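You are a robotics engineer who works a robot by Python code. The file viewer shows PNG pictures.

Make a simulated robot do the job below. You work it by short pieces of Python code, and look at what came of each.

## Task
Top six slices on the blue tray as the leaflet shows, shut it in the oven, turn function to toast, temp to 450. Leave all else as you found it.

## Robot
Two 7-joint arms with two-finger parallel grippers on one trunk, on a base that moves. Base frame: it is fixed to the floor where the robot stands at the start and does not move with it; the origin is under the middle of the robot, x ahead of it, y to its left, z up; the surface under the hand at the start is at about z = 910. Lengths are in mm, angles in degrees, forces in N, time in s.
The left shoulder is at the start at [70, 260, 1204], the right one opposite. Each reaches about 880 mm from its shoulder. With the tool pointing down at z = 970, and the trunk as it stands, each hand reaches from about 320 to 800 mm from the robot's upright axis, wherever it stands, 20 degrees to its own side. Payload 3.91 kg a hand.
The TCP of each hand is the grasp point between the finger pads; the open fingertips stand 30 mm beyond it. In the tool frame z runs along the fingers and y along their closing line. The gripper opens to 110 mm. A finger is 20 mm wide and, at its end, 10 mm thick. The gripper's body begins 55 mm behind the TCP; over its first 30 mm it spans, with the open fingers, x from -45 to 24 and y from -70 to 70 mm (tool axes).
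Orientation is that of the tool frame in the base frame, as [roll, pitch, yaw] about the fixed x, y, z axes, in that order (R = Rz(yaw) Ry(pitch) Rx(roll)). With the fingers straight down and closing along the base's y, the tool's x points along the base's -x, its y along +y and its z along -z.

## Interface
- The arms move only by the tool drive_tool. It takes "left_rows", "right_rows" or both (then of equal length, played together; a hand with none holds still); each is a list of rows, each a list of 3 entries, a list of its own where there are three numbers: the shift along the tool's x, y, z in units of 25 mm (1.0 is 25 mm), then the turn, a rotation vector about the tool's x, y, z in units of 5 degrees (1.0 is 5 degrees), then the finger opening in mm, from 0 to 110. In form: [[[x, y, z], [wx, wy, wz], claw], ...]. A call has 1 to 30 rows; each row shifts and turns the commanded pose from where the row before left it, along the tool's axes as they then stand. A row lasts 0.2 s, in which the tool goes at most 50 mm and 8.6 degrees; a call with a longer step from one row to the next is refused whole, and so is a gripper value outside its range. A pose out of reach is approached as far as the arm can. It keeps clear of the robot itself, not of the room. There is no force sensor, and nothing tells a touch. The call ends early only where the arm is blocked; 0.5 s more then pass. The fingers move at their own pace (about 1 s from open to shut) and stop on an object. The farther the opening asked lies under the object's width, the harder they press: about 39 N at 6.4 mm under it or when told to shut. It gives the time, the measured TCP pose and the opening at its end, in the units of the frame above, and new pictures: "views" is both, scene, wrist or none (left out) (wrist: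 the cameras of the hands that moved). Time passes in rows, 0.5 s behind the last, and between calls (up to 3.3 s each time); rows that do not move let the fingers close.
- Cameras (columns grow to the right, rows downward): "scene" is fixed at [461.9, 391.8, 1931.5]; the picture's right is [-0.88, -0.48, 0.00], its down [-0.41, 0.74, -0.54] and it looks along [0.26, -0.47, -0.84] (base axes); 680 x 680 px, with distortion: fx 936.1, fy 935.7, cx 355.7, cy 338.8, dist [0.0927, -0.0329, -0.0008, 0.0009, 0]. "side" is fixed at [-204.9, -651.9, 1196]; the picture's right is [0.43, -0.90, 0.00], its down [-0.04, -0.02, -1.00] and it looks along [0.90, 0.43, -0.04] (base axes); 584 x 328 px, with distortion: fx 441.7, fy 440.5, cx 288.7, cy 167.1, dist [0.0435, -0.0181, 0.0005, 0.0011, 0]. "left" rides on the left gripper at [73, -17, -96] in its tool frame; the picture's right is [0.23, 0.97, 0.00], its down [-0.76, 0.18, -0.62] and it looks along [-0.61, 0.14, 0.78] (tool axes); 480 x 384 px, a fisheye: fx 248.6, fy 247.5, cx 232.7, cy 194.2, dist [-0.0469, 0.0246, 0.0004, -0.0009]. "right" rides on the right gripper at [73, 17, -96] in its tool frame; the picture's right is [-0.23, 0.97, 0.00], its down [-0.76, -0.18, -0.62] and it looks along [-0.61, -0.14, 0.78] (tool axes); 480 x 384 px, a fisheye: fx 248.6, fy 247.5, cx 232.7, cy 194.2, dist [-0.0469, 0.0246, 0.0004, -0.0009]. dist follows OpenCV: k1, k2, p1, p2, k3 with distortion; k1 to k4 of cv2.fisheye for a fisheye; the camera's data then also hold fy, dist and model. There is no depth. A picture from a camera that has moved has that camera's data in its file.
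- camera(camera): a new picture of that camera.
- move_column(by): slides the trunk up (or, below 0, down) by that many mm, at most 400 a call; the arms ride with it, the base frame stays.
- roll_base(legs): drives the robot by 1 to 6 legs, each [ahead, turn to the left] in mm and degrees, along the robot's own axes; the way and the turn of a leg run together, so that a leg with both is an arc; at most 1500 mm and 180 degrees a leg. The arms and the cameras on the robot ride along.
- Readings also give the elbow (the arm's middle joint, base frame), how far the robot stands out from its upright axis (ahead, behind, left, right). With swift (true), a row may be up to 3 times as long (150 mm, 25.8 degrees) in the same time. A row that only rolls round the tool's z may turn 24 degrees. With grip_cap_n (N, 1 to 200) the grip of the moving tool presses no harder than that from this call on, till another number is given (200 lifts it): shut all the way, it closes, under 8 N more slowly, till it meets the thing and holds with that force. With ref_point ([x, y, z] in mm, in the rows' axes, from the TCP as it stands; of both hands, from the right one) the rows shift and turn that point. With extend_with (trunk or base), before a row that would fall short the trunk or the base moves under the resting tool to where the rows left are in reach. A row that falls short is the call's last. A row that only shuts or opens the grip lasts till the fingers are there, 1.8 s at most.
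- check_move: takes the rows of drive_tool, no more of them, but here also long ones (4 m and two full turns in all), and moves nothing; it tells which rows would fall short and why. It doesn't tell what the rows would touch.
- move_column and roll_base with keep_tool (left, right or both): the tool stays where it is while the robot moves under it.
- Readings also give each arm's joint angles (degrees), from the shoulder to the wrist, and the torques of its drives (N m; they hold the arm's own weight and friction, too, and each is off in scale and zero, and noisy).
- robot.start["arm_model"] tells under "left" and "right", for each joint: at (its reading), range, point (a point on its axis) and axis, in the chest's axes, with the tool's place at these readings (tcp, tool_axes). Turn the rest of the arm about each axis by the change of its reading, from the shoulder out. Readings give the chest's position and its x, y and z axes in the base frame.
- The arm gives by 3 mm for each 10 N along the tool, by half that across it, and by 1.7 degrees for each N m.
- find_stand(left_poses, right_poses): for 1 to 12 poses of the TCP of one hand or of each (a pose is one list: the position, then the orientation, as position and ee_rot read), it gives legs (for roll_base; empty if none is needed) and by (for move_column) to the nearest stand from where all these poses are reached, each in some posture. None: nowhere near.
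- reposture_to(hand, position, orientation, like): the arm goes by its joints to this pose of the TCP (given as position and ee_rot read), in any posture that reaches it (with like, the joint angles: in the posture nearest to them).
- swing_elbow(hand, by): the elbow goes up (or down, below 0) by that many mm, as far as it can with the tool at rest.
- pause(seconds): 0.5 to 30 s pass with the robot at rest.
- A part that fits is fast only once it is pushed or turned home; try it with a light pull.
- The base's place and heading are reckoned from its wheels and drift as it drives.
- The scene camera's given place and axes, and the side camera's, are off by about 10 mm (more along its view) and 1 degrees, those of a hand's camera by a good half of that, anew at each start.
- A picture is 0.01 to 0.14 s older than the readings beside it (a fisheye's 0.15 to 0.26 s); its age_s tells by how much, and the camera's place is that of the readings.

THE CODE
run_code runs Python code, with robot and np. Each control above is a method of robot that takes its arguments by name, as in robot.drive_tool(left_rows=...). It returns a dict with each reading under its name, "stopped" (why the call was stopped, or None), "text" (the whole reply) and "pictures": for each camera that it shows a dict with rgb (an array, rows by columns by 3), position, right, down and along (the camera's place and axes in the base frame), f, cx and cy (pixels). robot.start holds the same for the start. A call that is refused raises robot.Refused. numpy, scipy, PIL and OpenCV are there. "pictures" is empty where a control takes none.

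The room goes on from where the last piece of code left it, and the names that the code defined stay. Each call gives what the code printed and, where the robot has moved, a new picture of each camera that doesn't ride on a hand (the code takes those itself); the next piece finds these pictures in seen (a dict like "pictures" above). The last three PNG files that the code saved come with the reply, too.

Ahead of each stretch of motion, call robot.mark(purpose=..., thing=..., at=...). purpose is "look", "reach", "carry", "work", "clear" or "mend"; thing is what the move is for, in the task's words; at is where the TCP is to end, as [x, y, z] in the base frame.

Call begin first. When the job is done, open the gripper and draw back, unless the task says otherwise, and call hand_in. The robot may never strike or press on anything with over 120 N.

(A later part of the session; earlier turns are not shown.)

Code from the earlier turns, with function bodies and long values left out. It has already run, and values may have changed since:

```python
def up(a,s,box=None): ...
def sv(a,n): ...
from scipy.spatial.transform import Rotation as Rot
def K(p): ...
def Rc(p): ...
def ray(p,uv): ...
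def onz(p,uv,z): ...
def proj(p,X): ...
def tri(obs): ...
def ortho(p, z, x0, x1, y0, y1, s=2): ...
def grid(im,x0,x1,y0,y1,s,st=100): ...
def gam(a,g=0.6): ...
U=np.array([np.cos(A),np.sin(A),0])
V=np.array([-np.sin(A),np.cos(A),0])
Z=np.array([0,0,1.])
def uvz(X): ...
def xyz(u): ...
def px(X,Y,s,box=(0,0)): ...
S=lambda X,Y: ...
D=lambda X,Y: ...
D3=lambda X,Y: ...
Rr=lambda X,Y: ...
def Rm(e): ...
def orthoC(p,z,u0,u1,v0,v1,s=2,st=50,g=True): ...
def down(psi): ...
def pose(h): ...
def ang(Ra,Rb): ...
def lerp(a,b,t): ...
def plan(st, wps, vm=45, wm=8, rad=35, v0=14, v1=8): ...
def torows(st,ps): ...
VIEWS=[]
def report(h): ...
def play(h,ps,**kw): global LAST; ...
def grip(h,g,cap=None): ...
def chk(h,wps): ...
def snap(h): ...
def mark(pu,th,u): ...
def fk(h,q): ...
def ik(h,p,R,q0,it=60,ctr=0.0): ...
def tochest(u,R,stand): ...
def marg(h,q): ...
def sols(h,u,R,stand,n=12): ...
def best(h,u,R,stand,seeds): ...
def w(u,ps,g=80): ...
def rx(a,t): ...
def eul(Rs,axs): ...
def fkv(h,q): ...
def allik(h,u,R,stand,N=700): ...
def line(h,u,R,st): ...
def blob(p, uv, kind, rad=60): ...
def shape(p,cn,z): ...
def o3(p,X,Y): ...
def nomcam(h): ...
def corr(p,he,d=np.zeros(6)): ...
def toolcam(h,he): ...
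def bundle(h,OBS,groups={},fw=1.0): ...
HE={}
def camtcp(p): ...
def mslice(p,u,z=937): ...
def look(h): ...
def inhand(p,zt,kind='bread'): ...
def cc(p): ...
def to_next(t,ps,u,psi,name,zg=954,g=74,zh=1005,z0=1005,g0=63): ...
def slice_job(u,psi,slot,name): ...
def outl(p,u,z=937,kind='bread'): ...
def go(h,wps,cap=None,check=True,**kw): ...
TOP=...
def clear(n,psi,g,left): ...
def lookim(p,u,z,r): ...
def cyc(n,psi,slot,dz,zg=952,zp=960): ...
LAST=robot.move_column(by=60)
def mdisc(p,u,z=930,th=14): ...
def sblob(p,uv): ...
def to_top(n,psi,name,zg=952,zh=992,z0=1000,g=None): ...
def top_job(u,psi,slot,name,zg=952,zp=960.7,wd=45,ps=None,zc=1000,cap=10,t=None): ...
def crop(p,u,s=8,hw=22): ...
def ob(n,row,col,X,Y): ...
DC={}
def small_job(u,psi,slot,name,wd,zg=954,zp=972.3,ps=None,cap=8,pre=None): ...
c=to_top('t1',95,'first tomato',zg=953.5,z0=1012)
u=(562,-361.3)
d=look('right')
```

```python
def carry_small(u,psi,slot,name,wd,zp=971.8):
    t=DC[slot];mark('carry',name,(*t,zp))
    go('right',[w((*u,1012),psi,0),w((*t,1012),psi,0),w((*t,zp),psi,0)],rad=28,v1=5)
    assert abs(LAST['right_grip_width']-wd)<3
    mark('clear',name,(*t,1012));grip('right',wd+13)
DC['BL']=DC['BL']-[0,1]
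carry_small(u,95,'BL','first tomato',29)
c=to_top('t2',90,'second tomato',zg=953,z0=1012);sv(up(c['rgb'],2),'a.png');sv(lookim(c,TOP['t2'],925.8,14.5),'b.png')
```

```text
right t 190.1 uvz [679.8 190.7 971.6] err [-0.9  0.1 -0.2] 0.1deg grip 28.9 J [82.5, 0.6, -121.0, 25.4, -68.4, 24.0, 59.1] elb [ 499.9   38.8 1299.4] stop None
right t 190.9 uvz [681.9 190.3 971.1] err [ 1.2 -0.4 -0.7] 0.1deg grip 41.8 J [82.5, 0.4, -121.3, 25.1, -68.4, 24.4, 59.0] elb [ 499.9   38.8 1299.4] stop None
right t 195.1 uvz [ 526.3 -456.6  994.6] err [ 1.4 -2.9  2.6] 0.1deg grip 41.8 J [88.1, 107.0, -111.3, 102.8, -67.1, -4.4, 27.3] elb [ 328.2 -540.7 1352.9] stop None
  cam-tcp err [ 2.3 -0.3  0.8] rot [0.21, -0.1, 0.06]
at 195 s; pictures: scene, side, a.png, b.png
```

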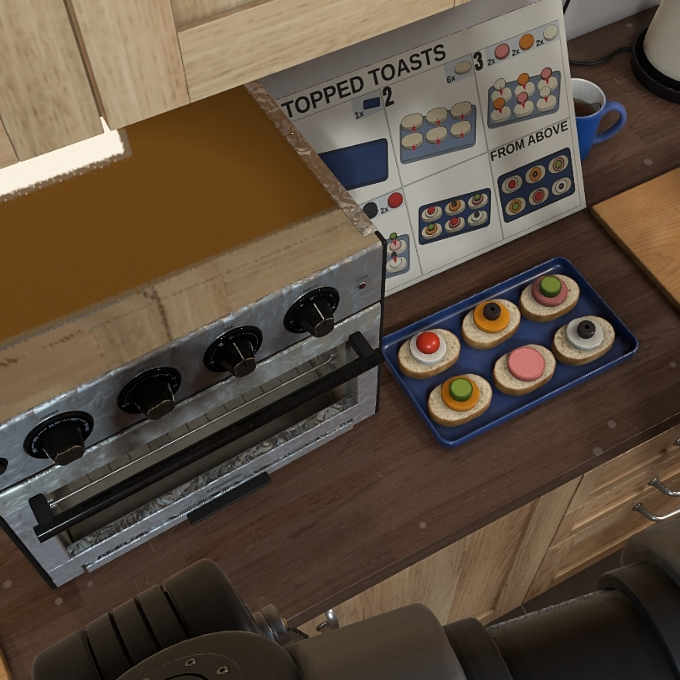

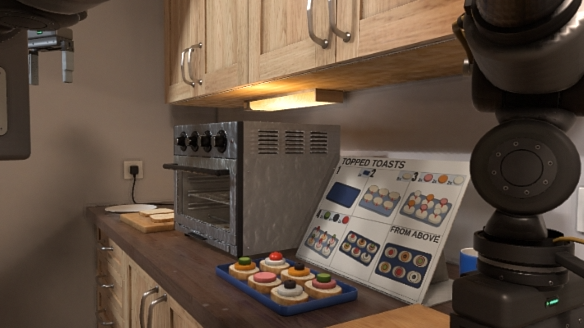

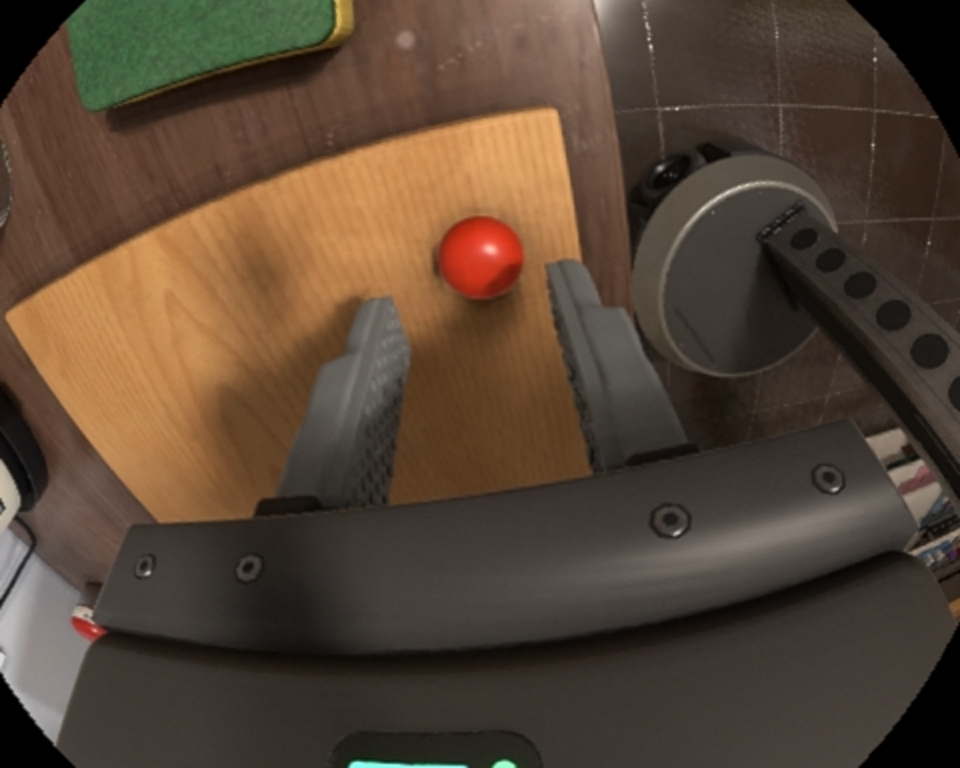

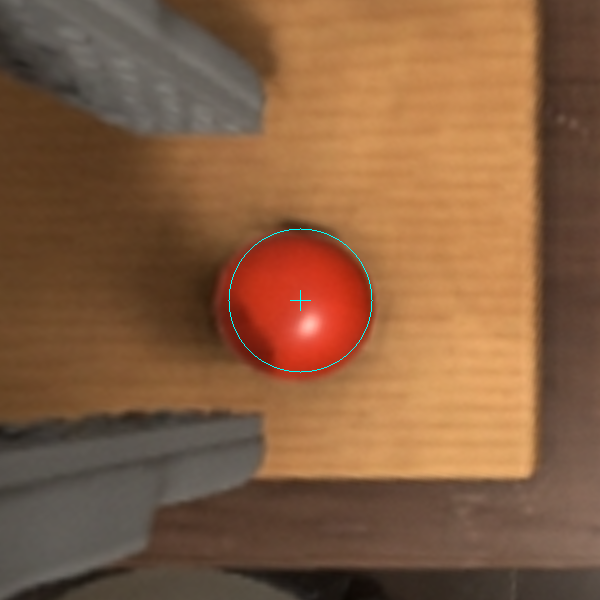

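```python
u=(524,-453);mark('reach','second tomato',(*u,953))
go('right',[w((*u,953),90,43)],v1=6);grip('right',0,cap=8)
assert 27<LAST['right_grip_width']<32
carry_small(u,90,'FM','second tomato',29)
d=look('right');sv(up(d['rgb'],2),'a.png')
lf=look('left');sv(up(lf['rgb'],3),'b.png')
```

```text
right t 196.1 uvz [ 525.1 -454.   953.1] err [ 1.1 -1.   0.1] 0.2deg grip 41.8 J [86.4, 103.8, -119.6, 100.3, -57.1, -4.7, 27.3] elb [ 345.7 -530.7 1346.9] stop None
right t 197.4 uvz [ 525.4 -454.1  952.8] err [ 1.4 -1.1 -0.2] 0.1deg grip 29.1 J [86.4, 103.7, -119.6, 100.1, -57.1, -4.6, 27.3] elb [ 346.  -531.3 1348.1] stop None
right t 201.3 uvz [601.7  95.1 971.8] err [-0.5 -2.3  0. ] 0.1deg grip 29.1 J [85.0, 27.5, -108.5, 83.4, -68.7, -2.1, 88.7] elb [ 567.1 -121.3 1326.5] stop None
right t 201.9 uvz [601.8  95.4 971.6] err [-0.4 -2.  -0.2] 0.1deg grip 42.1 J [85.0, 27.4, -108.5, 83.3, -68.7, -2.1, 88.7] elb [ 573.3 -120.3 1319.6] stop None
  cam-tcp err [-0.8 -0.4 -0.9] rot [0.03, 0.01, 0.12]
  cam-tcp err [1.9 0.9 1.8] rot [0.12, -0.03, -0.06]
at 202 s; pictures: scene, side, a.png, b.png
```

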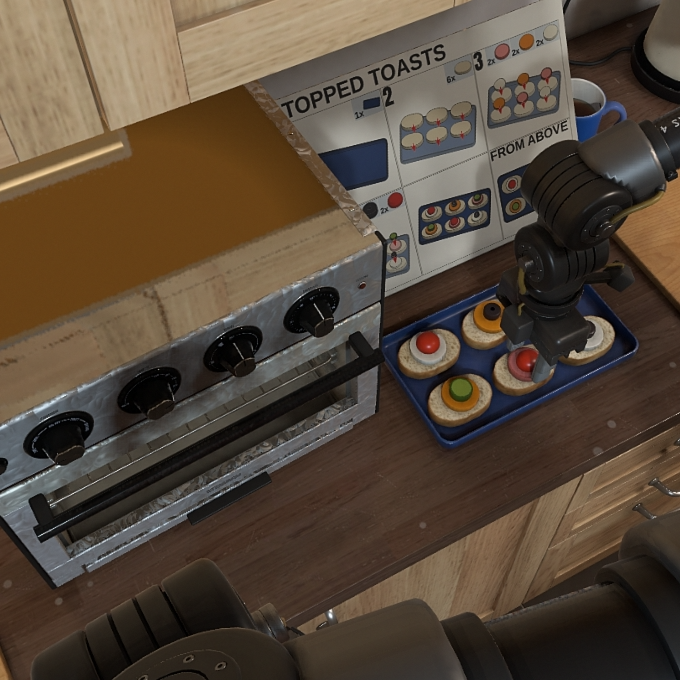

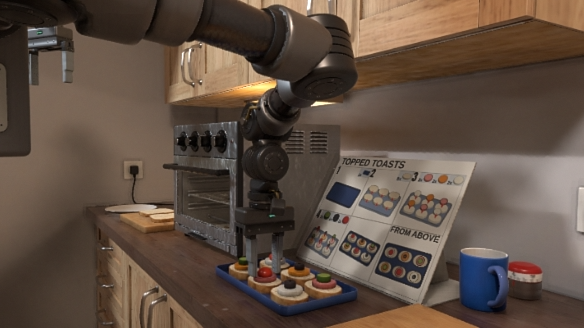

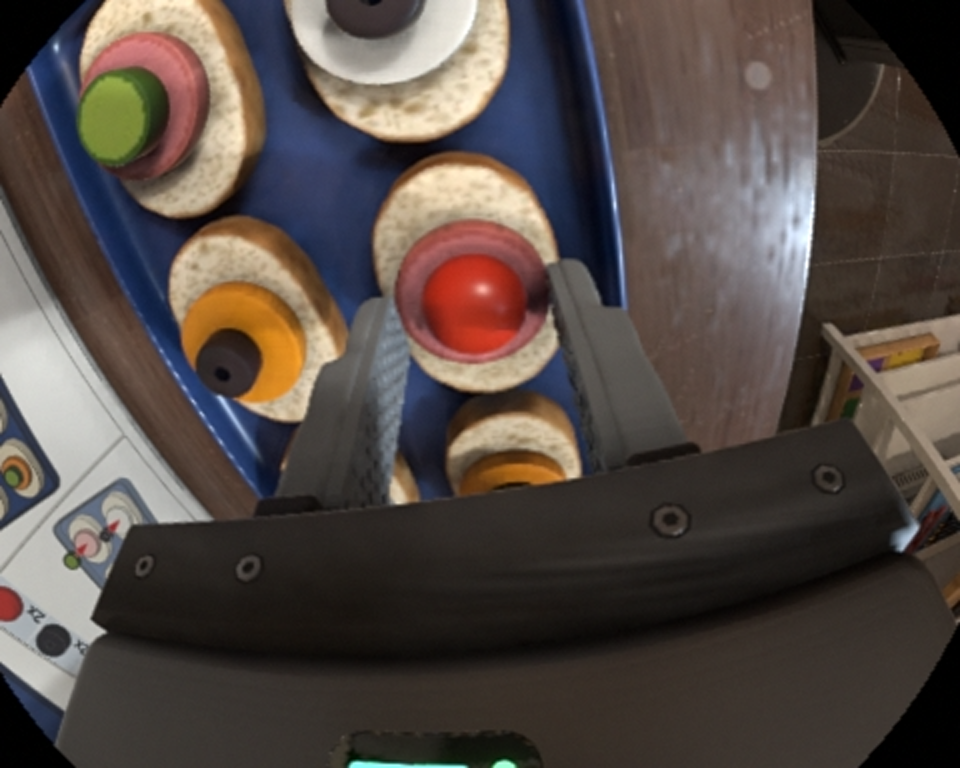

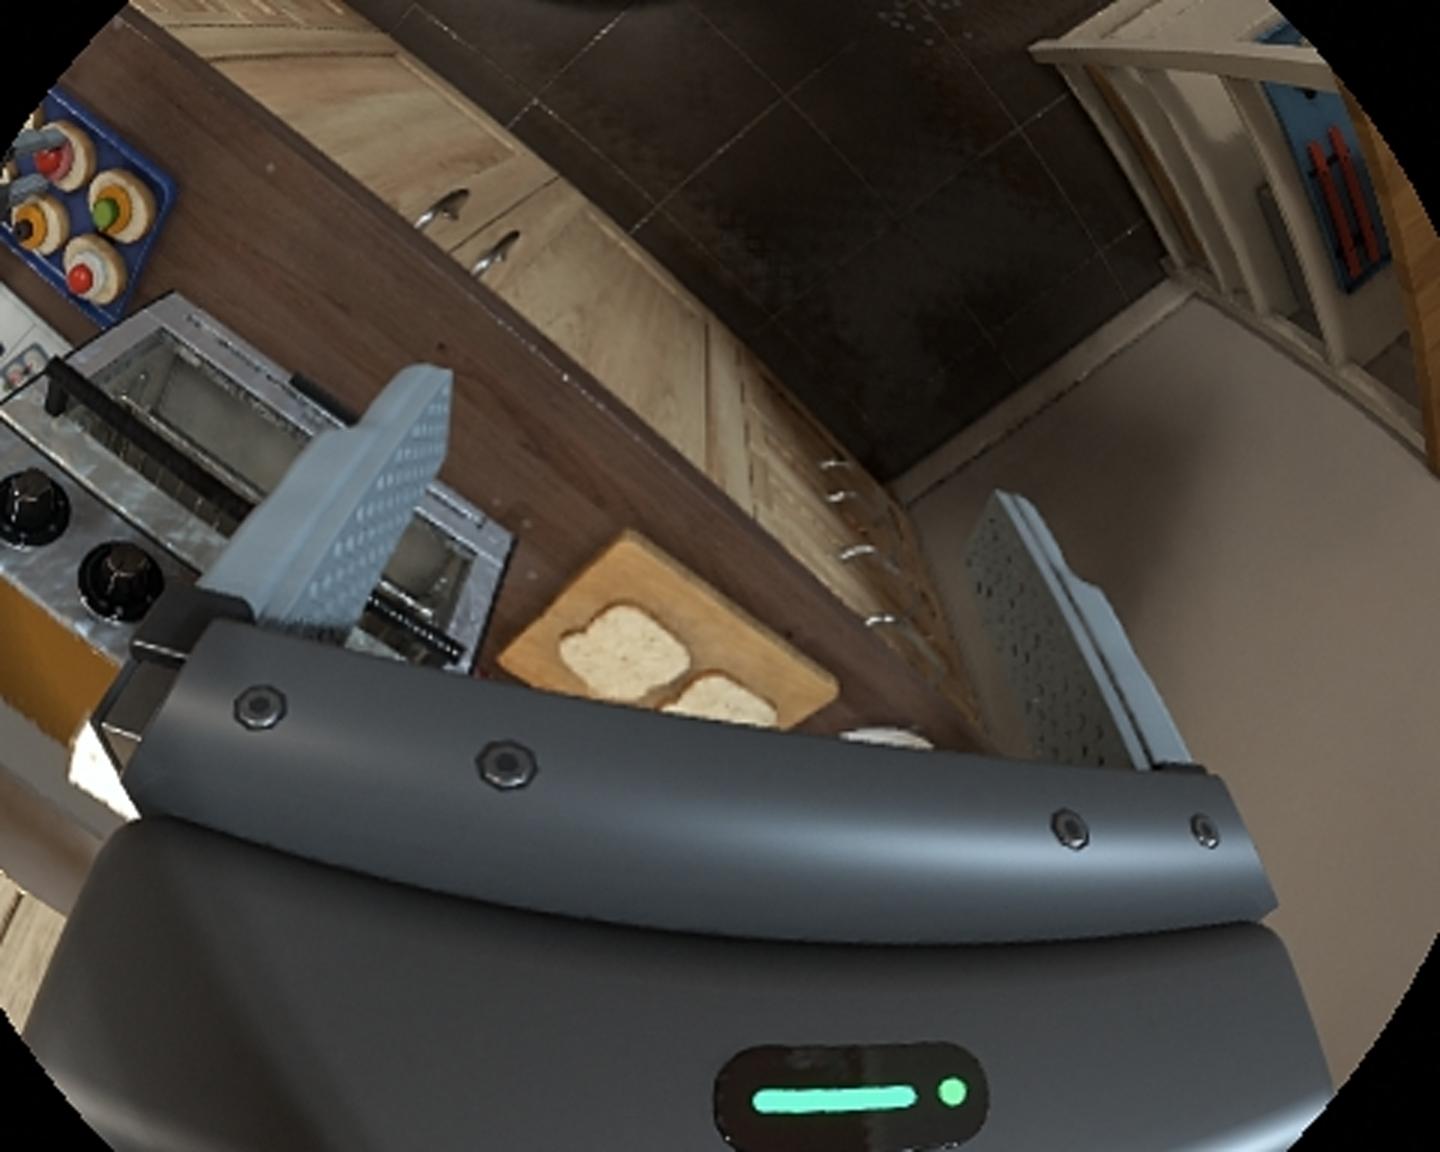

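```python
OA=3.0  # oven's turn against the counter
def hor(roll,yaw=0,pitch=0):
    # tool along +u; roll 0: camera on top, closing along v; +90: camera on the right; -90: camera on the left; pitch>0: nose down
    R0=np.array([Z,-V,U]).T
    return Rot.from_euler('z',yaw,degrees=True).as_matrix()@Rot.from_rotvec(V*np.radians(pitch)).as_matrix()@R0@Rot.from_euler('z',roll,degrees=True).as_matrix()
print(np.linalg.det(hor(0)),uvz(hor(90)[:,0]))
PS=[(570,490,1135),(470,490,1080),(430,490,930),(420,98,918),(420,98,1075),(430,490,1075),(640,490,1062)]
for cz in(1150,1250,1358):
  for roll in(90,-90):
    print(cz,roll)
    for u in PS:
        q,m,sw,el=allik('left',u,hor(roll),(0,0,32.5,cz),N=300)
        if len(q): i=m.argmax();print('  ',u,q[i].round(),round(m[i]),round(sw[i]),el[i].round(), 'sw',sw.min().round(),sw.max().round())
        else: print('  ',u,'none')
```

```text
1.0000000000000002 [-0. -1.  0.]
1150 90
   (570, 490, 1135) [ 53.  13. -17.  92. -36. -34. 137.] 35 -151 [144. 488. 950.] sw -179.0 173.0
   (470, 490, 1080) [ 37.  17.  -7. 112. -46. -35. 142.] 30 -155 [ 66. 479. 879.] sw -177.0 175.0
   (430, 490, 930) [ 16.  13.  -0. 108. -37. -20. 121.] 36 -162 [-16. 400. 805.] sw -179.0 179.0
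   (420, 98, 918) [ 21.  -4. -87. 114.  64. -32.  75.] 19 -159 [ 62. 283. 799.] sw -176.0 180.0
   (420, 98, 1075) [ 102.  -10. -113.  129.    3. -104. -155.] 11 -65 [ 275.  371. 1217.] sw -129.0 -51.0
   (430, 490, 1075) [ 33.  14.   4. 118. -57. -36. 146.] 26 -161 [ 58. 459. 860.] sw -179.0 175.0
   (640, 490, 1062) [ 56.  13. -36.  74. -17. -19. 133.] 36 -140 [157. 487. 965.] sw -180.0 180.0
1150 -90
   (570, 490, 1135) [ 64.  28. -47.  94. -19. -28. -24.] 50 -123 [ 104.  562. 1019.] sw -180.0 179.0
   (470, 490, 1080) [ 37.  14.  -2. 111. -50. -36. -39.] 33 -160 [ 78. 463. 874.] sw -179.0 179.0
   (430, 490, 930) [  69.   48. -111.  108.   41.  -21.  -26.] 36 -82 [  -6.  613. 1041.] sw -179.0 179.0
   (420, 98, 918) [  21.   -4.  -88.  114.   65.  -32. -104.] 19 -158 [ 63. 284. 800.] sw -180.0 180.0
   (420, 98, 1075) [ 101.  -10. -112.  129.    1. -104.   25.] 11 -67 [ 275.  374. 1211.] sw -129.0 -39.0
   (430, 490, 1075) [ 33.  14.   4. 118. -58. -36. -34.] 26 -161 [ 58. 459. 860.] sw -178.0 180.0
   (640, 490, 1062) [ 81.  24. -92.  74.   9. -17.  -7.] 47 -92 [ 148.  554. 1093.] sw -176.0 179.0
1250 90
   (570, 490, 1135) [ 44.  17. -26.  90. -22. -24. 131.] 40 -146 [ 101.  485. 1007.] sw -179.0 175.0
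   (470, 490, 1080) [ 25.  15.  -7. 106. -34. -26. 126.] 38 -158 [ 24. 436. 932.] sw -178.0 170.0
   (430, 490, 930) [ 15.  26. -26.  96.  -9.  -3. 121.] 48 -140 [-68. 450. 923.] sw -174.0 177.0
   (420, 98, 918) [ 19.   1. -92.  99.  60. -20.  93.] 24 -155 [ 37. 301. 892.] sw -177.0 177.0
   (420, 98, 1075) [ 20.  -9. -82. 121.  67. -38.  62.] 14 -165 [ 77. 249. 905.] sw -175.0 177.0
   (430, 490, 1075) [ 20.  11.   4. 112. -45. -27. 126.] 32 -165 [ 11. 405. 913.] sw -178.0 178.0
   (640, 490, 1062) [ 53.  15. -48.  67.  -5.  -8. 134.] 38 -133 [ 140.  483. 1040.] sw -176.0 179.0
1250 -90
   (570, 490, 1135) [ 77.  34. -93.  91.  15. -23. -11.] 53 -92 [  90.  588. 1176.] sw -180.0 179.0
   (470, 490, 1080) [ 25.  15.  -8. 106. -34. -25. -54.] 38 -158 [ 23. 436. 932.] sw -179.0 178.0
   (430, 490, 930) [ 43.  43. -85.  94.  33.  -7. -35.] 50 -98 [ -33.  565. 1034.] sw -180.0 180.0
   (420, 98, 918) [ 19.   1. -92.  99.  60. -20. -87.] 24 -155 [ 37. 300. 892.] sw -179.0 180.0
   (420, 98, 1075) [  22.   -9.  -85.  121.   70.  -39. -117.] 14 -162 [ 88. 258. 910.] sw -180.0 179.0
   (430, 490, 1075) [ 20.  11.   4. 112. -45. -27. -54.] 32 -165 [ 11. 404. 913.] sw -179.0 178.0
   (640, 490, 1062) [ 70.  21. -91.  66.  18. -11. -14.] 44 -97 [ 151.  530. 1125.] sw -180.0 177.0
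1358 90
   (570, 490, 1135) [ 40.  20. -40.  82.  -7. -11. 129.] 43 -137 [  72.  485. 1096.] sw -179.0 179.0
   (470, 490, 1080) [ 22.  26. -30.  95.  -9.  -9. 124.] 48 -140 [ -28.  468. 1047.] sw -178.0 175.0
   (430, 490, 930) [ 18.  26. -42.  75.   6.  15. 123.] 49 -131 [ -51.  451. 1033.] sw -180.0 179.0
   (420, 98, 918) [ 14.  -1. -89.  76.  54.  -4. 108.] 22 -161 [ 15. 272. 991.] sw -171.0 179.0
   (420, 98, 1075) [ 20.  -1. -89. 107.  61. -26.  85.] 22 -157 [  45.  295. 1002.] sw -178.0 175.0
   (430, 490, 1075) [ 13.  21. -14. 101. -21. -10. 118.] 43 -150 [ -54.  424. 1018.] sw -178.0 164.0
   (640, 490, 1062) [ 51.  11. -60.  49.   8.   8. 138.] 34 -127 [ 149.  457. 1132.] sw -178.0 175.0
1358 -90
   (570, 490, 1135) [ 61.  30. -86.  81.  21. -13. -23.] 53 -101 [  86.  557. 1195.] sw -180.0 179.0
   (470, 490, 1080) [ 52.  41. -89.  94.  31. -12. -30.] 50 -97 [   3.  575. 1169.] sw -180.0 176.0
   (430, 490, 930) [ 29.  32. -71.  74.  29.  11. -40.] 55 -111 [ -30.  498. 1069.] sw -178.0 178.0
   (420, 98, 918) [ 14.  -1. -89.  76.  54.  -4. -72.] 22 -161 [ 16. 273. 991.] sw -177.0 180.0
   (420, 98, 1075) [ 20.  -1. -90. 107.  61. -26. -95.] 22 -157 [  47.  296. 1003.] sw -177.0 180.0
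   (430, 490, 1075) [ 55.  45. -99. 100.  39. -13. -30.] 44 -89 [ -17.  590. 1187.] sw -179.0 178.0
   (640, 490, 1062) [ 58.  13. -85.  47.  23.   3. -20.] 36 -108 [ 161.  475. 1163.] sw -180.0 175.0
at 202 s; pictures: none, as the robot has not moved
```

```python
sv(np.hstack([gam(orthoC(cc(d),907.5,440,620,20,200,4,st=20),.7),gam(orthoC(cc(d),925,440,620,20,200,4,st=20),.7)]),'a.png')
sv(np.vstack([gam(orthoC(cc(VIEWS[2]),907.5,430,560,-120,260,4,st=20),.7),gam(orthoC(cc(VIEWS[8]),907.5,430,560,-120,260,4,st=20),.7)]),'b.png')
chk('right',[w((602,97,1000),90),w((556,98,1000),90),w((556,98,948),90),w((428,98,948),90),w((428,98,1010),90),w((520,-250,1040),90)])
```

```text
every row is in reach
at 202 s; pictures: scene, side, a.png, b.png
```

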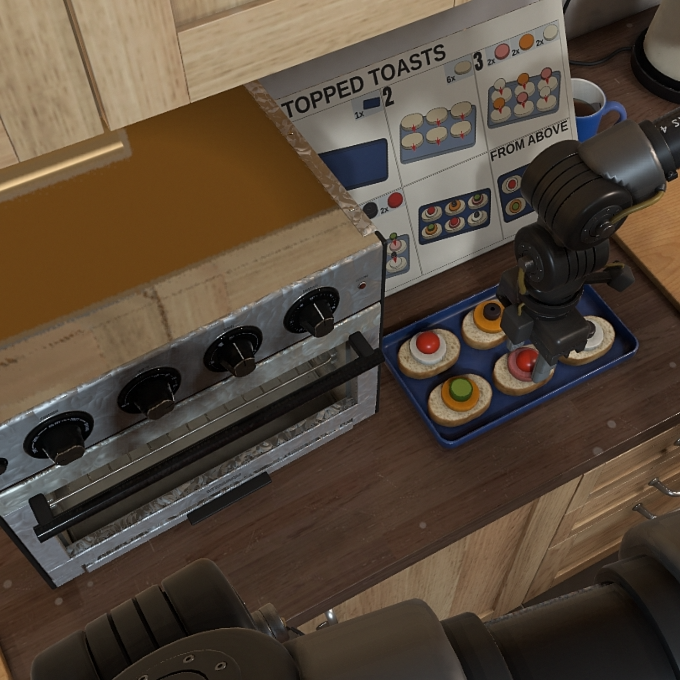

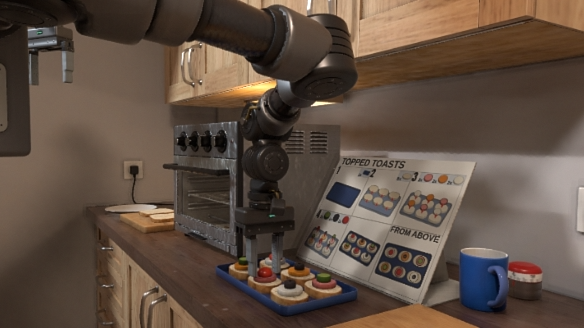

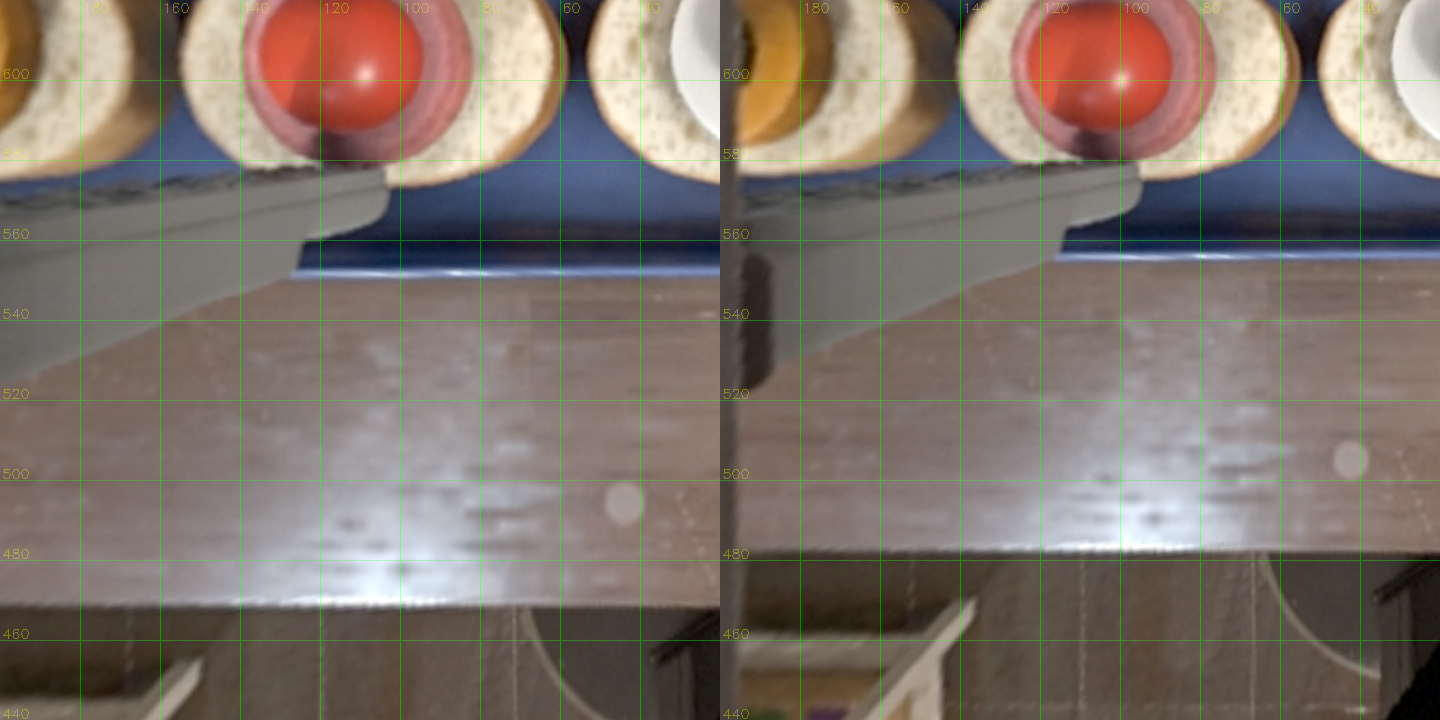

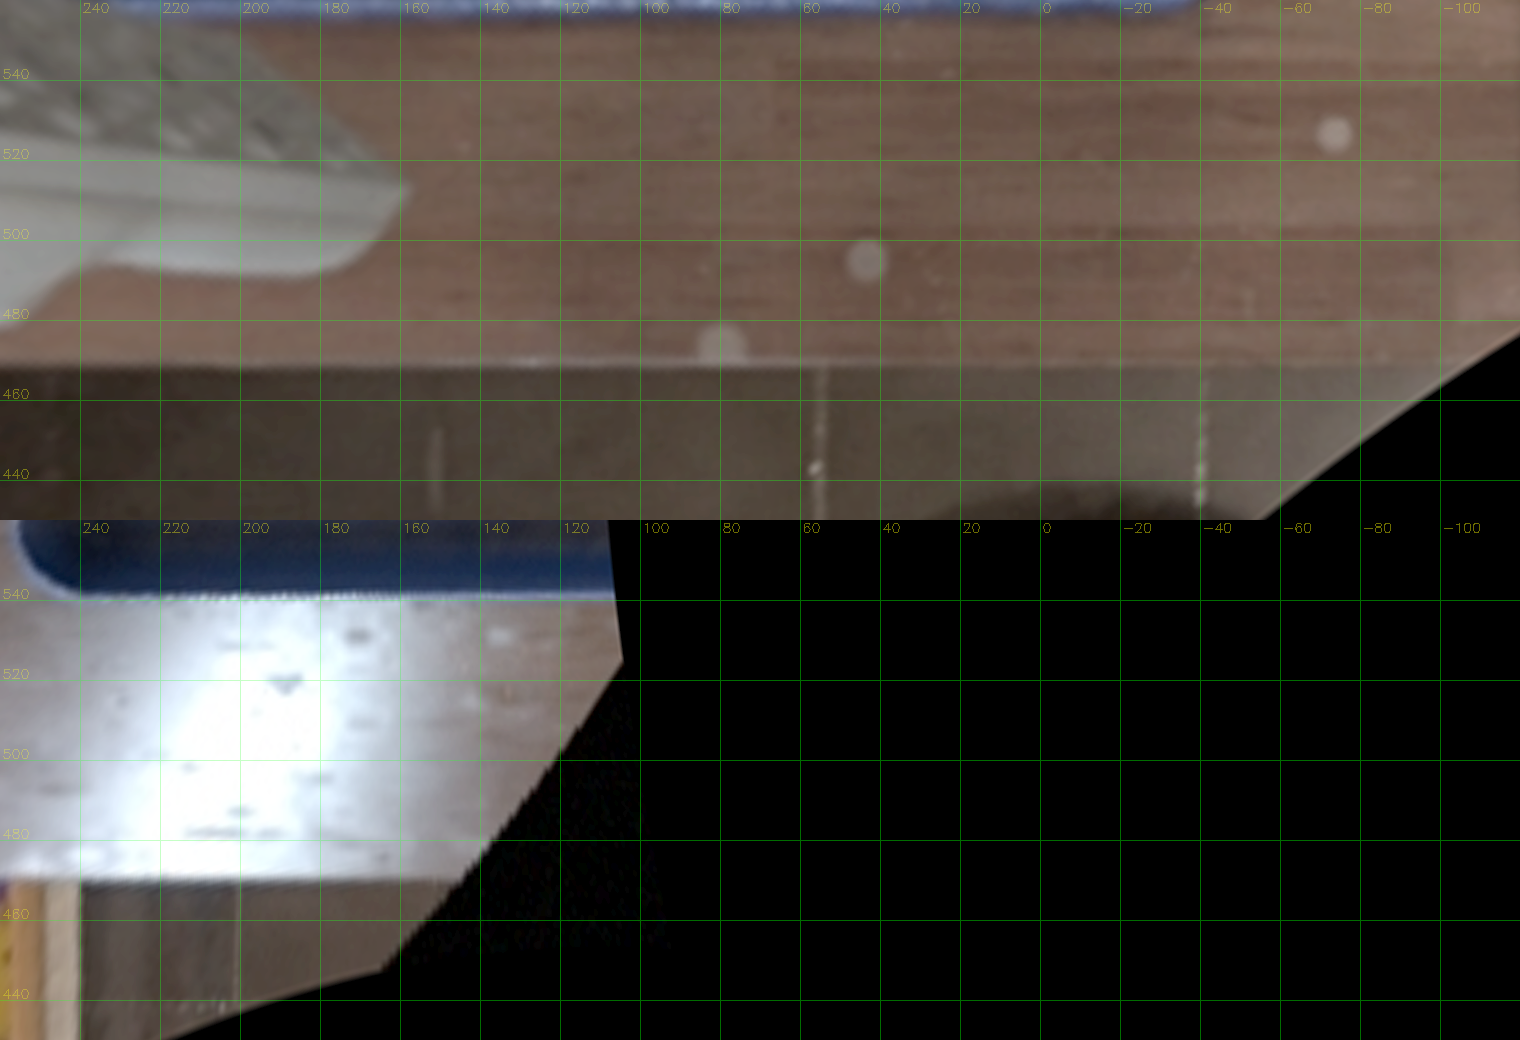

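```python
mark('reach','blue tray',(555.8,98,948))
go('right',[w((602.2,97.3,1000),90,42),w((555.8,98,1000),90,12),w((555.8,98,972),90,10)],rad=14,vm=25)
d=look('right');sv(gam(up(d['rgb'],2),.8),'a.png')
tc=toolcam('right',HE['right']);im=gam(orthoC(cc(d),925,500,620,40,160,6,st=10),.7);sv(im,'b.png')
```

```text
right t 203.4 uvz [556.8  96.2 973.7] err [ 1.  -1.8  1.7] 0.3deg grip 28.8 J [85.2, 27.3, -108.3, 93.2, -70.0, -5.4, 98.2] elb [ 572.6 -118.2 1325.1] stop None
  cam-tcp err [1.5 0.7 0.8] rot [-0.16, -0.18, -0.02]
at 204 s; pictures: scene, side, a.png, b.png
```

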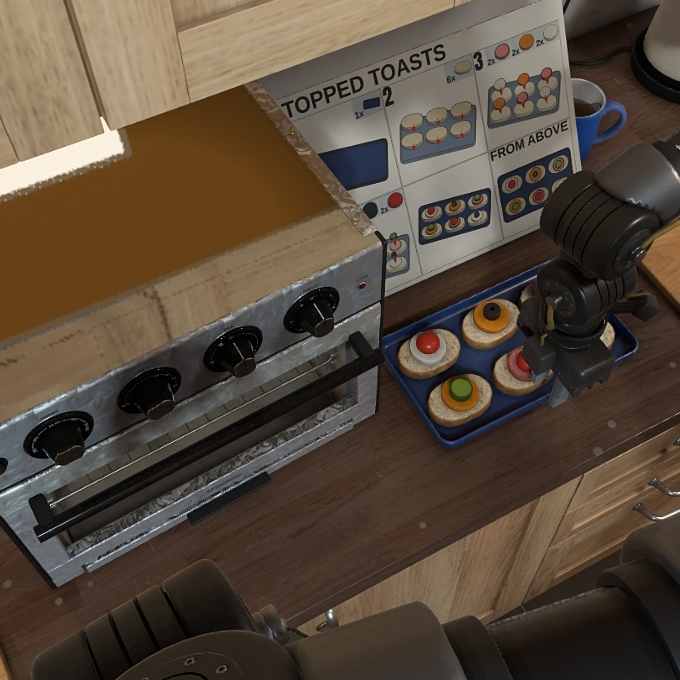

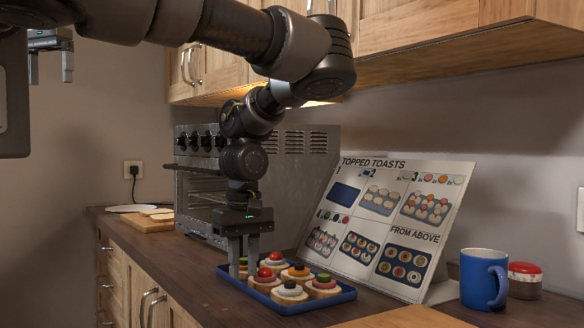

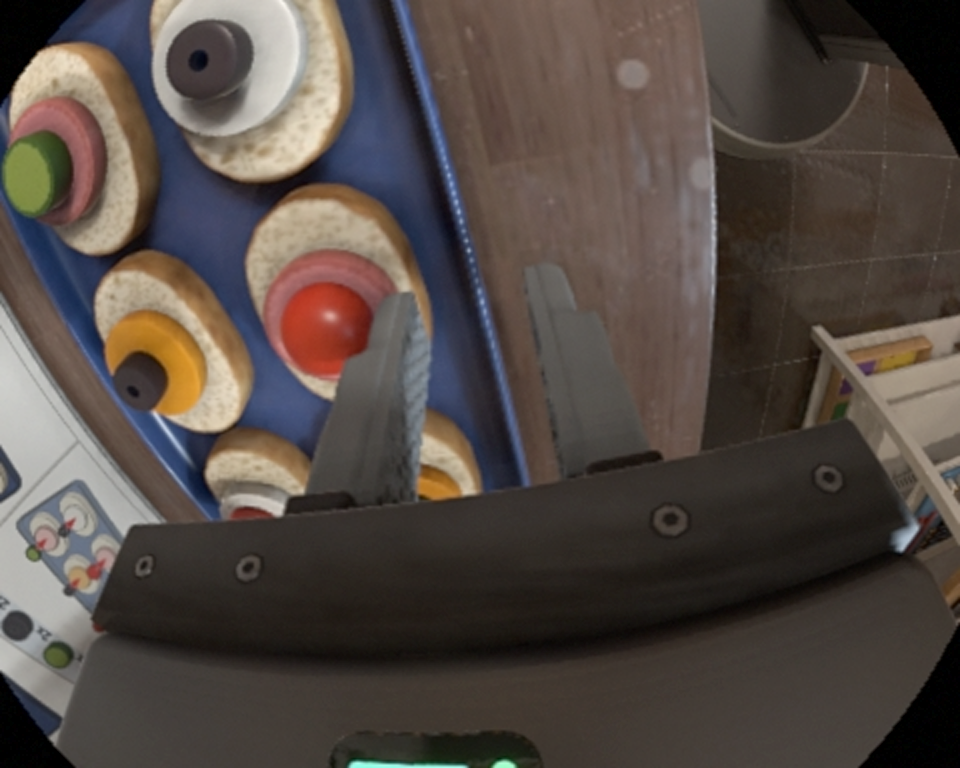

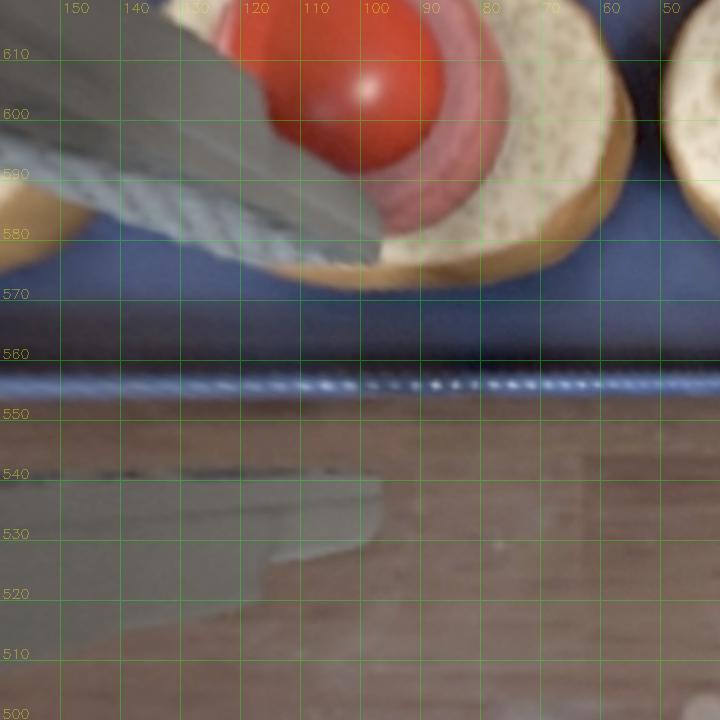

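```python
grip('right',10,cap=200)
assert LAST['right_grip_width']<13
go('right',[w((555.2,98,948),90,10)],v1=5,v0=8)
grip('right',0)
d=look('right');sv(gam(up(d['rgb'],2),.8),'a.png')
```

```text
right t 204.7 uvz [556.8  98.1 973.3] err [1.  0.1 1.3] 0.2deg grip 10.4 J [85.1, 27.3, -108.3, 93.1, -69.9, -5.5, 98.1] elb [ 571.6 -119.4 1323. ] stop None
right t 205.6 uvz [555.1  97.  948.7] err [-0.1 -1.   0.7] 0.3deg grip 10.4 J [82.5, 26.6, -108.9, 90.8, -68.0, -7.1, 96.5] elb [ 565.2 -116.7 1306.9] stop None
right t 206.4 uvz [555.2  97.8 949.6] err [-0.  -0.2  1.6] 0.3deg grip 2.6 J [82.6, 26.6, -108.9, 90.8, -68.1, -7.0, 96.4] elb [ 567.  -119.6 1306.8] stop None
  cam-tcp err [0.3 0.3 0.2] rot [-0.27, -0.1, 0.09]
at 206 s; pictures: scene, side, a.png
```

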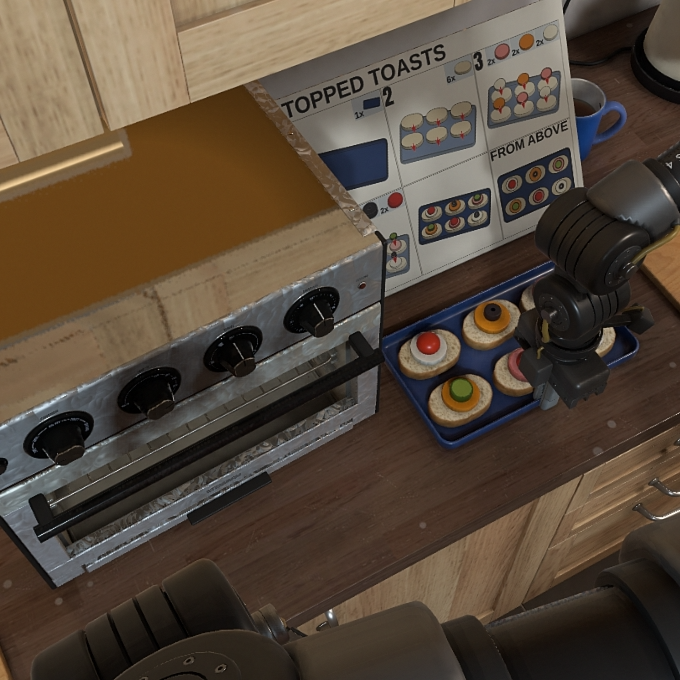

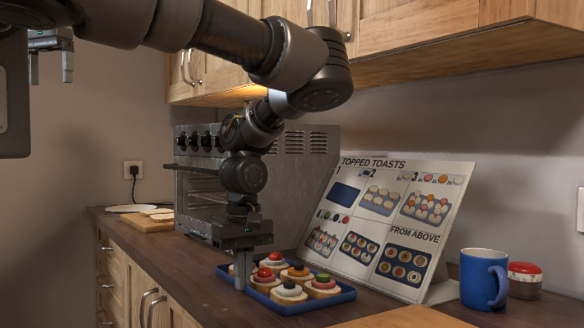

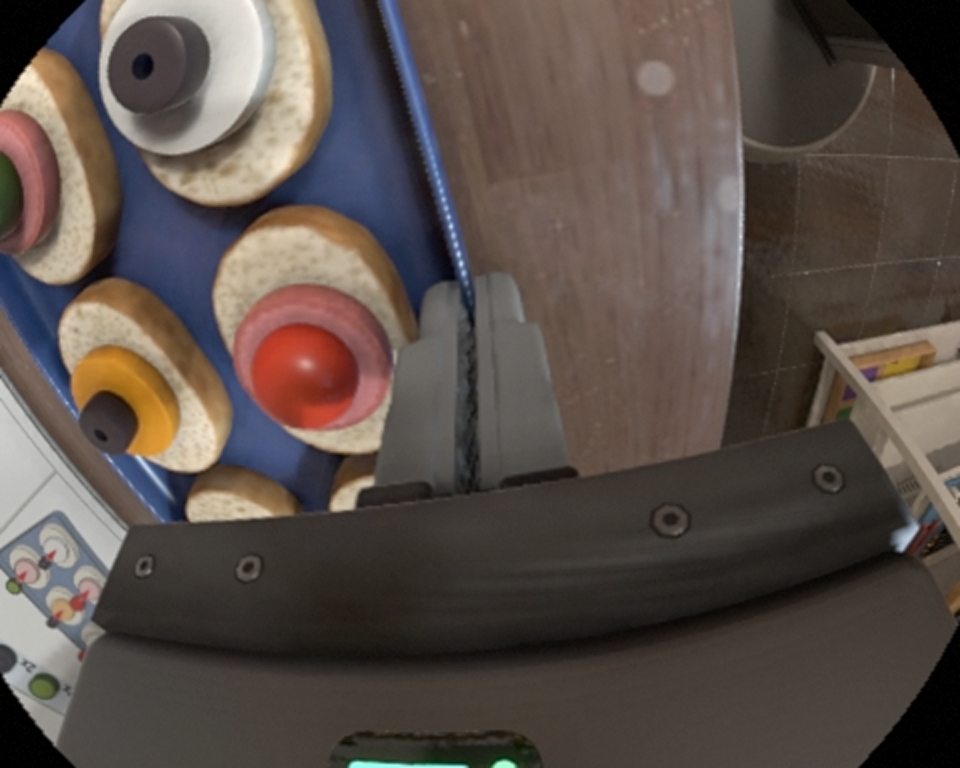

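```python
mark('work','blue tray',(435,98,948))
go('right',[w((435,98,948),90,0)],vm=16,v0=5,v1=4)
mark('clear','blue tray',(520,-230,1050))
grip('right',10)
go('right',[w((435,98,990),90,10)],v1=20,v0=8)
vt=look('right');sv(gam(up(vt['rgb'],2),.8),'a.png');sv(gam(orthoC(cc(vt),925,410,620,-60,260,4,st=20),.7),'b.png')
go('right',[w((440,60,1040),90,10),w((520,-230,1050),90,10)],v0=20)
```

```text
right t 208.7 uvz [435.8  95.8 948.3] err [ 0.8 -2.2  0.3] 0.3deg grip 2.6 J [82.6, 20.9, -112.4, 111.5, -69.1, -15.5, 121.7] elb [ 557.3  -80.2 1302.7] stop None
right t 209.3 uvz [435.3  95.9 948.6] err [ 0.3 -2.1  0.6] 0.3deg grip 9.4 J [82.5, 21.0, -112.4, 111.5, -69.1, -15.5, 121.6] elb [ 561.1  -80.1 1303.8] stop None
right t 210.4 uvz [434.7  97.4 989.4] err [-0.3 -0.6 -0.6] 0.2deg grip 9.4 J [88.0, 21.0, -111.9, 116.0, -70.4, -11.5, 125.9] elb [ 565.9  -79.1 1339. ] stop None
  cam-tcp err [ 0.  -0.5 -1.3] rot [-0.16, -0.14, -0.07]
right t 212.9 uvz [ 520.2 -232.9 1050. ] err [ 0.2 -2.9  0. ] 0.1deg grip 9.4 J [105.5, 82.3, -119.2, 130.8, -78.1, -7.5, 79.7] elb [ 466.2 -452.  1366.5] stop None
at 213 s; pictures: scene, side, a.png, b.png
```

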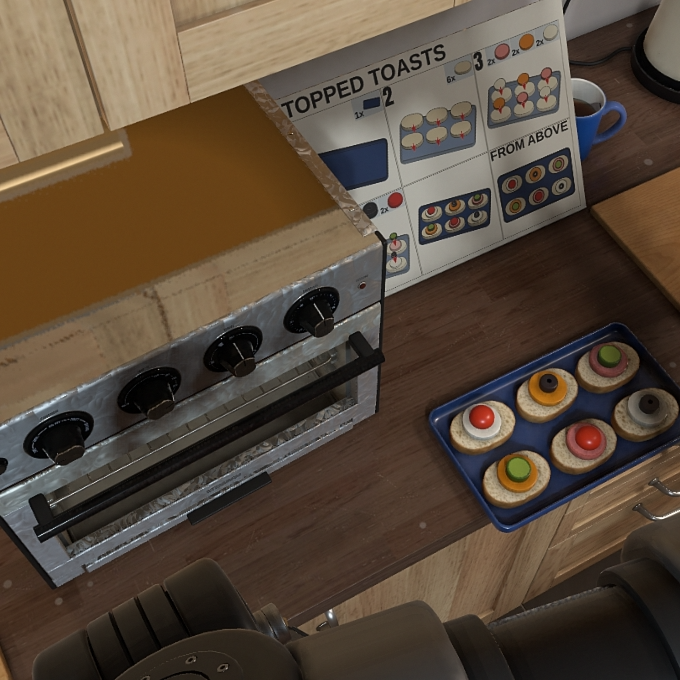

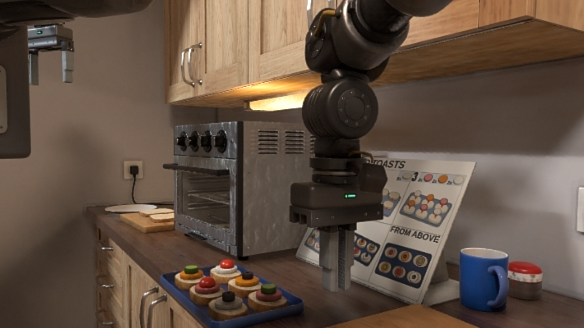

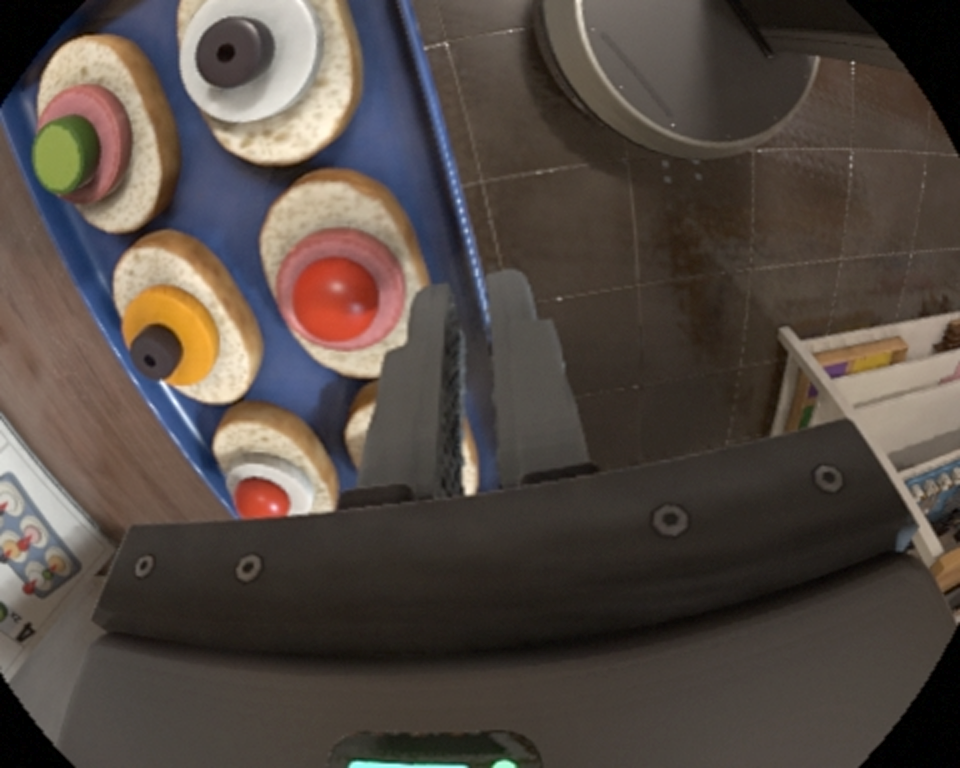

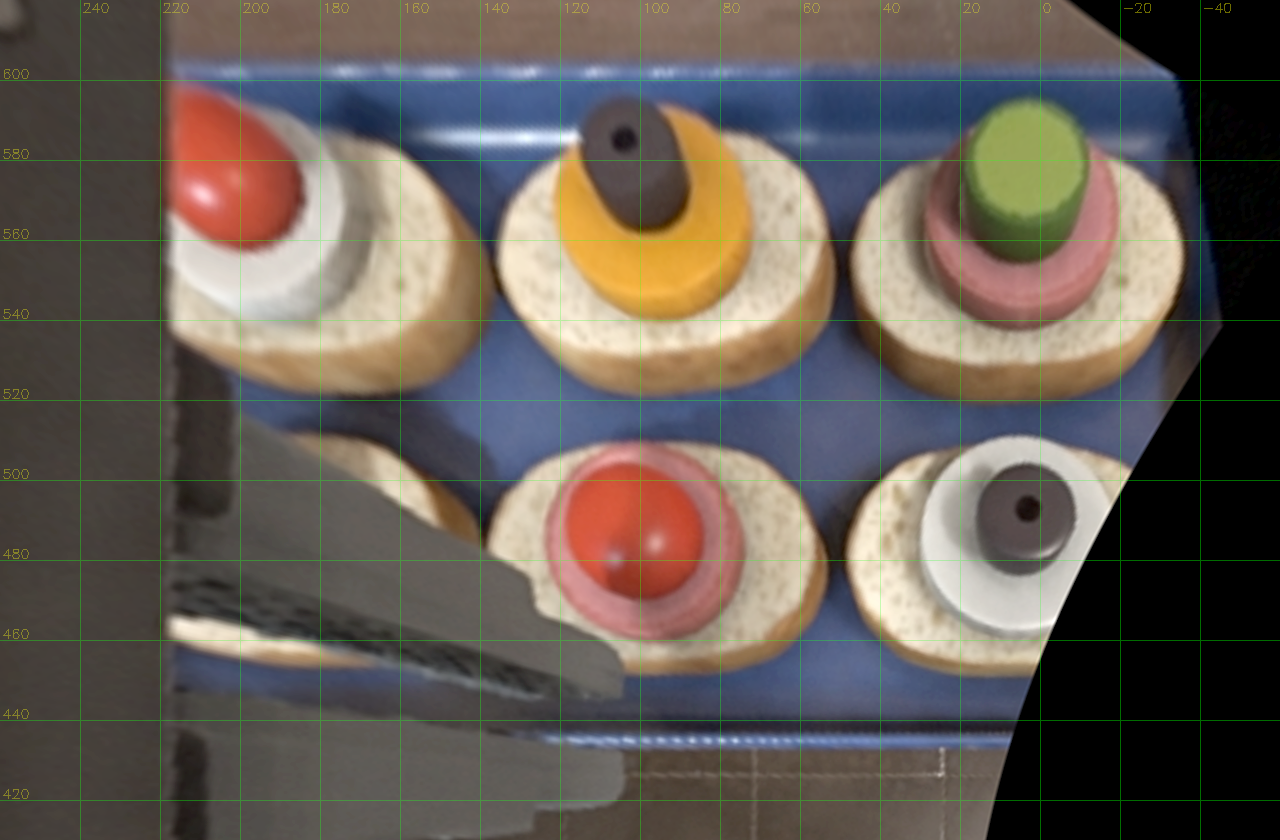

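```python
ST=(0,0,32.5,1358.5);q0=np.array(LAST['left_joint angles'])
def simj(h,q0,q1,n=9):
    x,Q,pts,_=fkv(h,np.linspace(q0,q1,n));Rb=tochest((0,0,0),np.eye(3),ST)[2];o=np.array([0,0,ST[3]])
    for a_,b_,c_ in zip(x,pts,Q): print('    tcp',(uvz(Rb@a_)+o).round(),'wr',(uvz(Rb@b_[5])+o).round(),'el',(uvz(Rb@b_[3])+o).round())
for tgt in[(400,520,1200)]:
  for roll in(-90,90):
    q,m,sw,el=allik('left',tgt,hor(roll,OA),ST,N=600)
    for s0 in(-100,-140,180,140,60):
        k=np.abs((sw-s0+180)%360-180)<10
        if k.any():
            i=np.where(k)[0][m[k].argmax()];print(roll,s0,q[i].round(),round(m[i]))
            if roll==-90 and s0 in(-100,-140,180): simj('left',q0,q[i])
chk('left',[((400,520,1200),hor(-90,OA),60)])
```

```text
-90 -100 [ 64.  57. -92. 116.  27. -25. -25.] 28
    tcp [ 275.  592. 1367.] wr [ 275.  592. 1557.] el [ 177.  358. 1619.]
    tcp [ 109.  730. 1361.] wr [ 135.  691. 1545.] el [ 171.  427. 1586.]
    tcp [ -86.  783. 1421.] wr [   4.  711. 1572.] el [ 159.  485. 1545.]
    tcp [-221.  747. 1559.] wr [ -63.  672. 1632.] el [ 142.  531. 1499.]
    tcp [-213.  657. 1729.] wr [ -34.  609. 1687.] el [ 120.  566. 1448.]
    tcp [ -45.  571. 1834.] wr [  72.  558. 1685.] el [  92.  593. 1395.]
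    tcp [ 206.  526. 1778.] wr [ 196.  533. 1588.] el [  52.  612. 1340.]
    tcp [ 397.  522. 1539.] wr [ 260.  524. 1407.] el [  -1.  622. 1291.]
    tcp [ 400.  520. 1200.] wr [ 210.  510. 1200.] el [ -68.  622. 1255.]
-90 -140 [ 20.  26.  -5. 116. -33. -25. -44.] 28
    tcp [ 275.  592. 1367.] wr [ 275.  592. 1557.] el [ 177.  358. 1619.]
    tcp [ 169.  714. 1287.] wr [ 205.  682. 1471.] el [ 205.  417. 1550.]
    tcp [  20.  797. 1273.] wr [ 117.  731. 1422.] el [ 217.  464. 1470.]
    tcp [-104.  835. 1347.] wr [  48.  745. 1417.] el [ 213.  496. 1384.]
    tcp [-128.  835. 1478.] wr [  27.  733. 1436.] el [ 191.  515. 1297.]
    tcp [ -24.  806. 1583.] wr [  61.  705. 1447.] el [ 152.  520. 1215.]
    tcp [ 164.  749. 1579.] wr [ 130.  662. 1414.] el [  98.  513. 1143.]
    tcp [ 338.  655. 1435.] wr [ 194.  598. 1326.] el [  31.  496. 1086.]
    tcp [ 400.  520. 1200.] wr [ 210.  510. 1200.] el [ -46.  471. 1047.]
-90 180 [ 21.   8.  15. 115. -56. -29. -51.] 28
    tcp [ 275.  592. 1367.] wr [ 275.  592. 1557.] el [ 177.  358. 1619.]
    tcp [ 192.  709. 1284.] wr [ 226.  671. 1467.] el [ 212.  404. 1550.]
    tcp [  67.  798. 1264.] wr [ 159.  718. 1410.] el [ 233.  439. 1469.]
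    tcp [ -36.  847. 1324.] wr [ 102.  735. 1389.] el [ 238.  462. 1383.]
    tcp [ -55.  857. 1432.] wr [  79.  728. 1391.] el [ 225.  472. 1295.]
    tcp [  36.  830. 1518.] wr [  98.  703. 1391.] el [ 196.  470. 1210.]
    tcp [ 195.  764. 1512.] wr [ 145.  659. 1362.] el [ 151.  455. 1133.]
    tcp [ 342.  659. 1393.] wr [ 193.  595. 1295.] el [  92.  431. 1069.]
    tcp [ 400.  520. 1200.] wr [ 210.  510. 1200.] el [  21.  397. 1021.]
90 -100 [ 38.  52. -52. 117.   6. -23. 148.] 24
90 -140 [ 20.  25.  -4. 116. -35. -25. 136.] 28
90 180 [ 21.   6.  18. 115. -59. -30. 129.] 25
left hand would fall short: row 1 (row 1: the arm would meet the robot's body; short by 211.0 mm and 131.0 degrees; another posture of the arm reaches the last pose; with extend_with the robot looks for a place from which the rows are in reach)
at 213 s; pictures: scene, side
```

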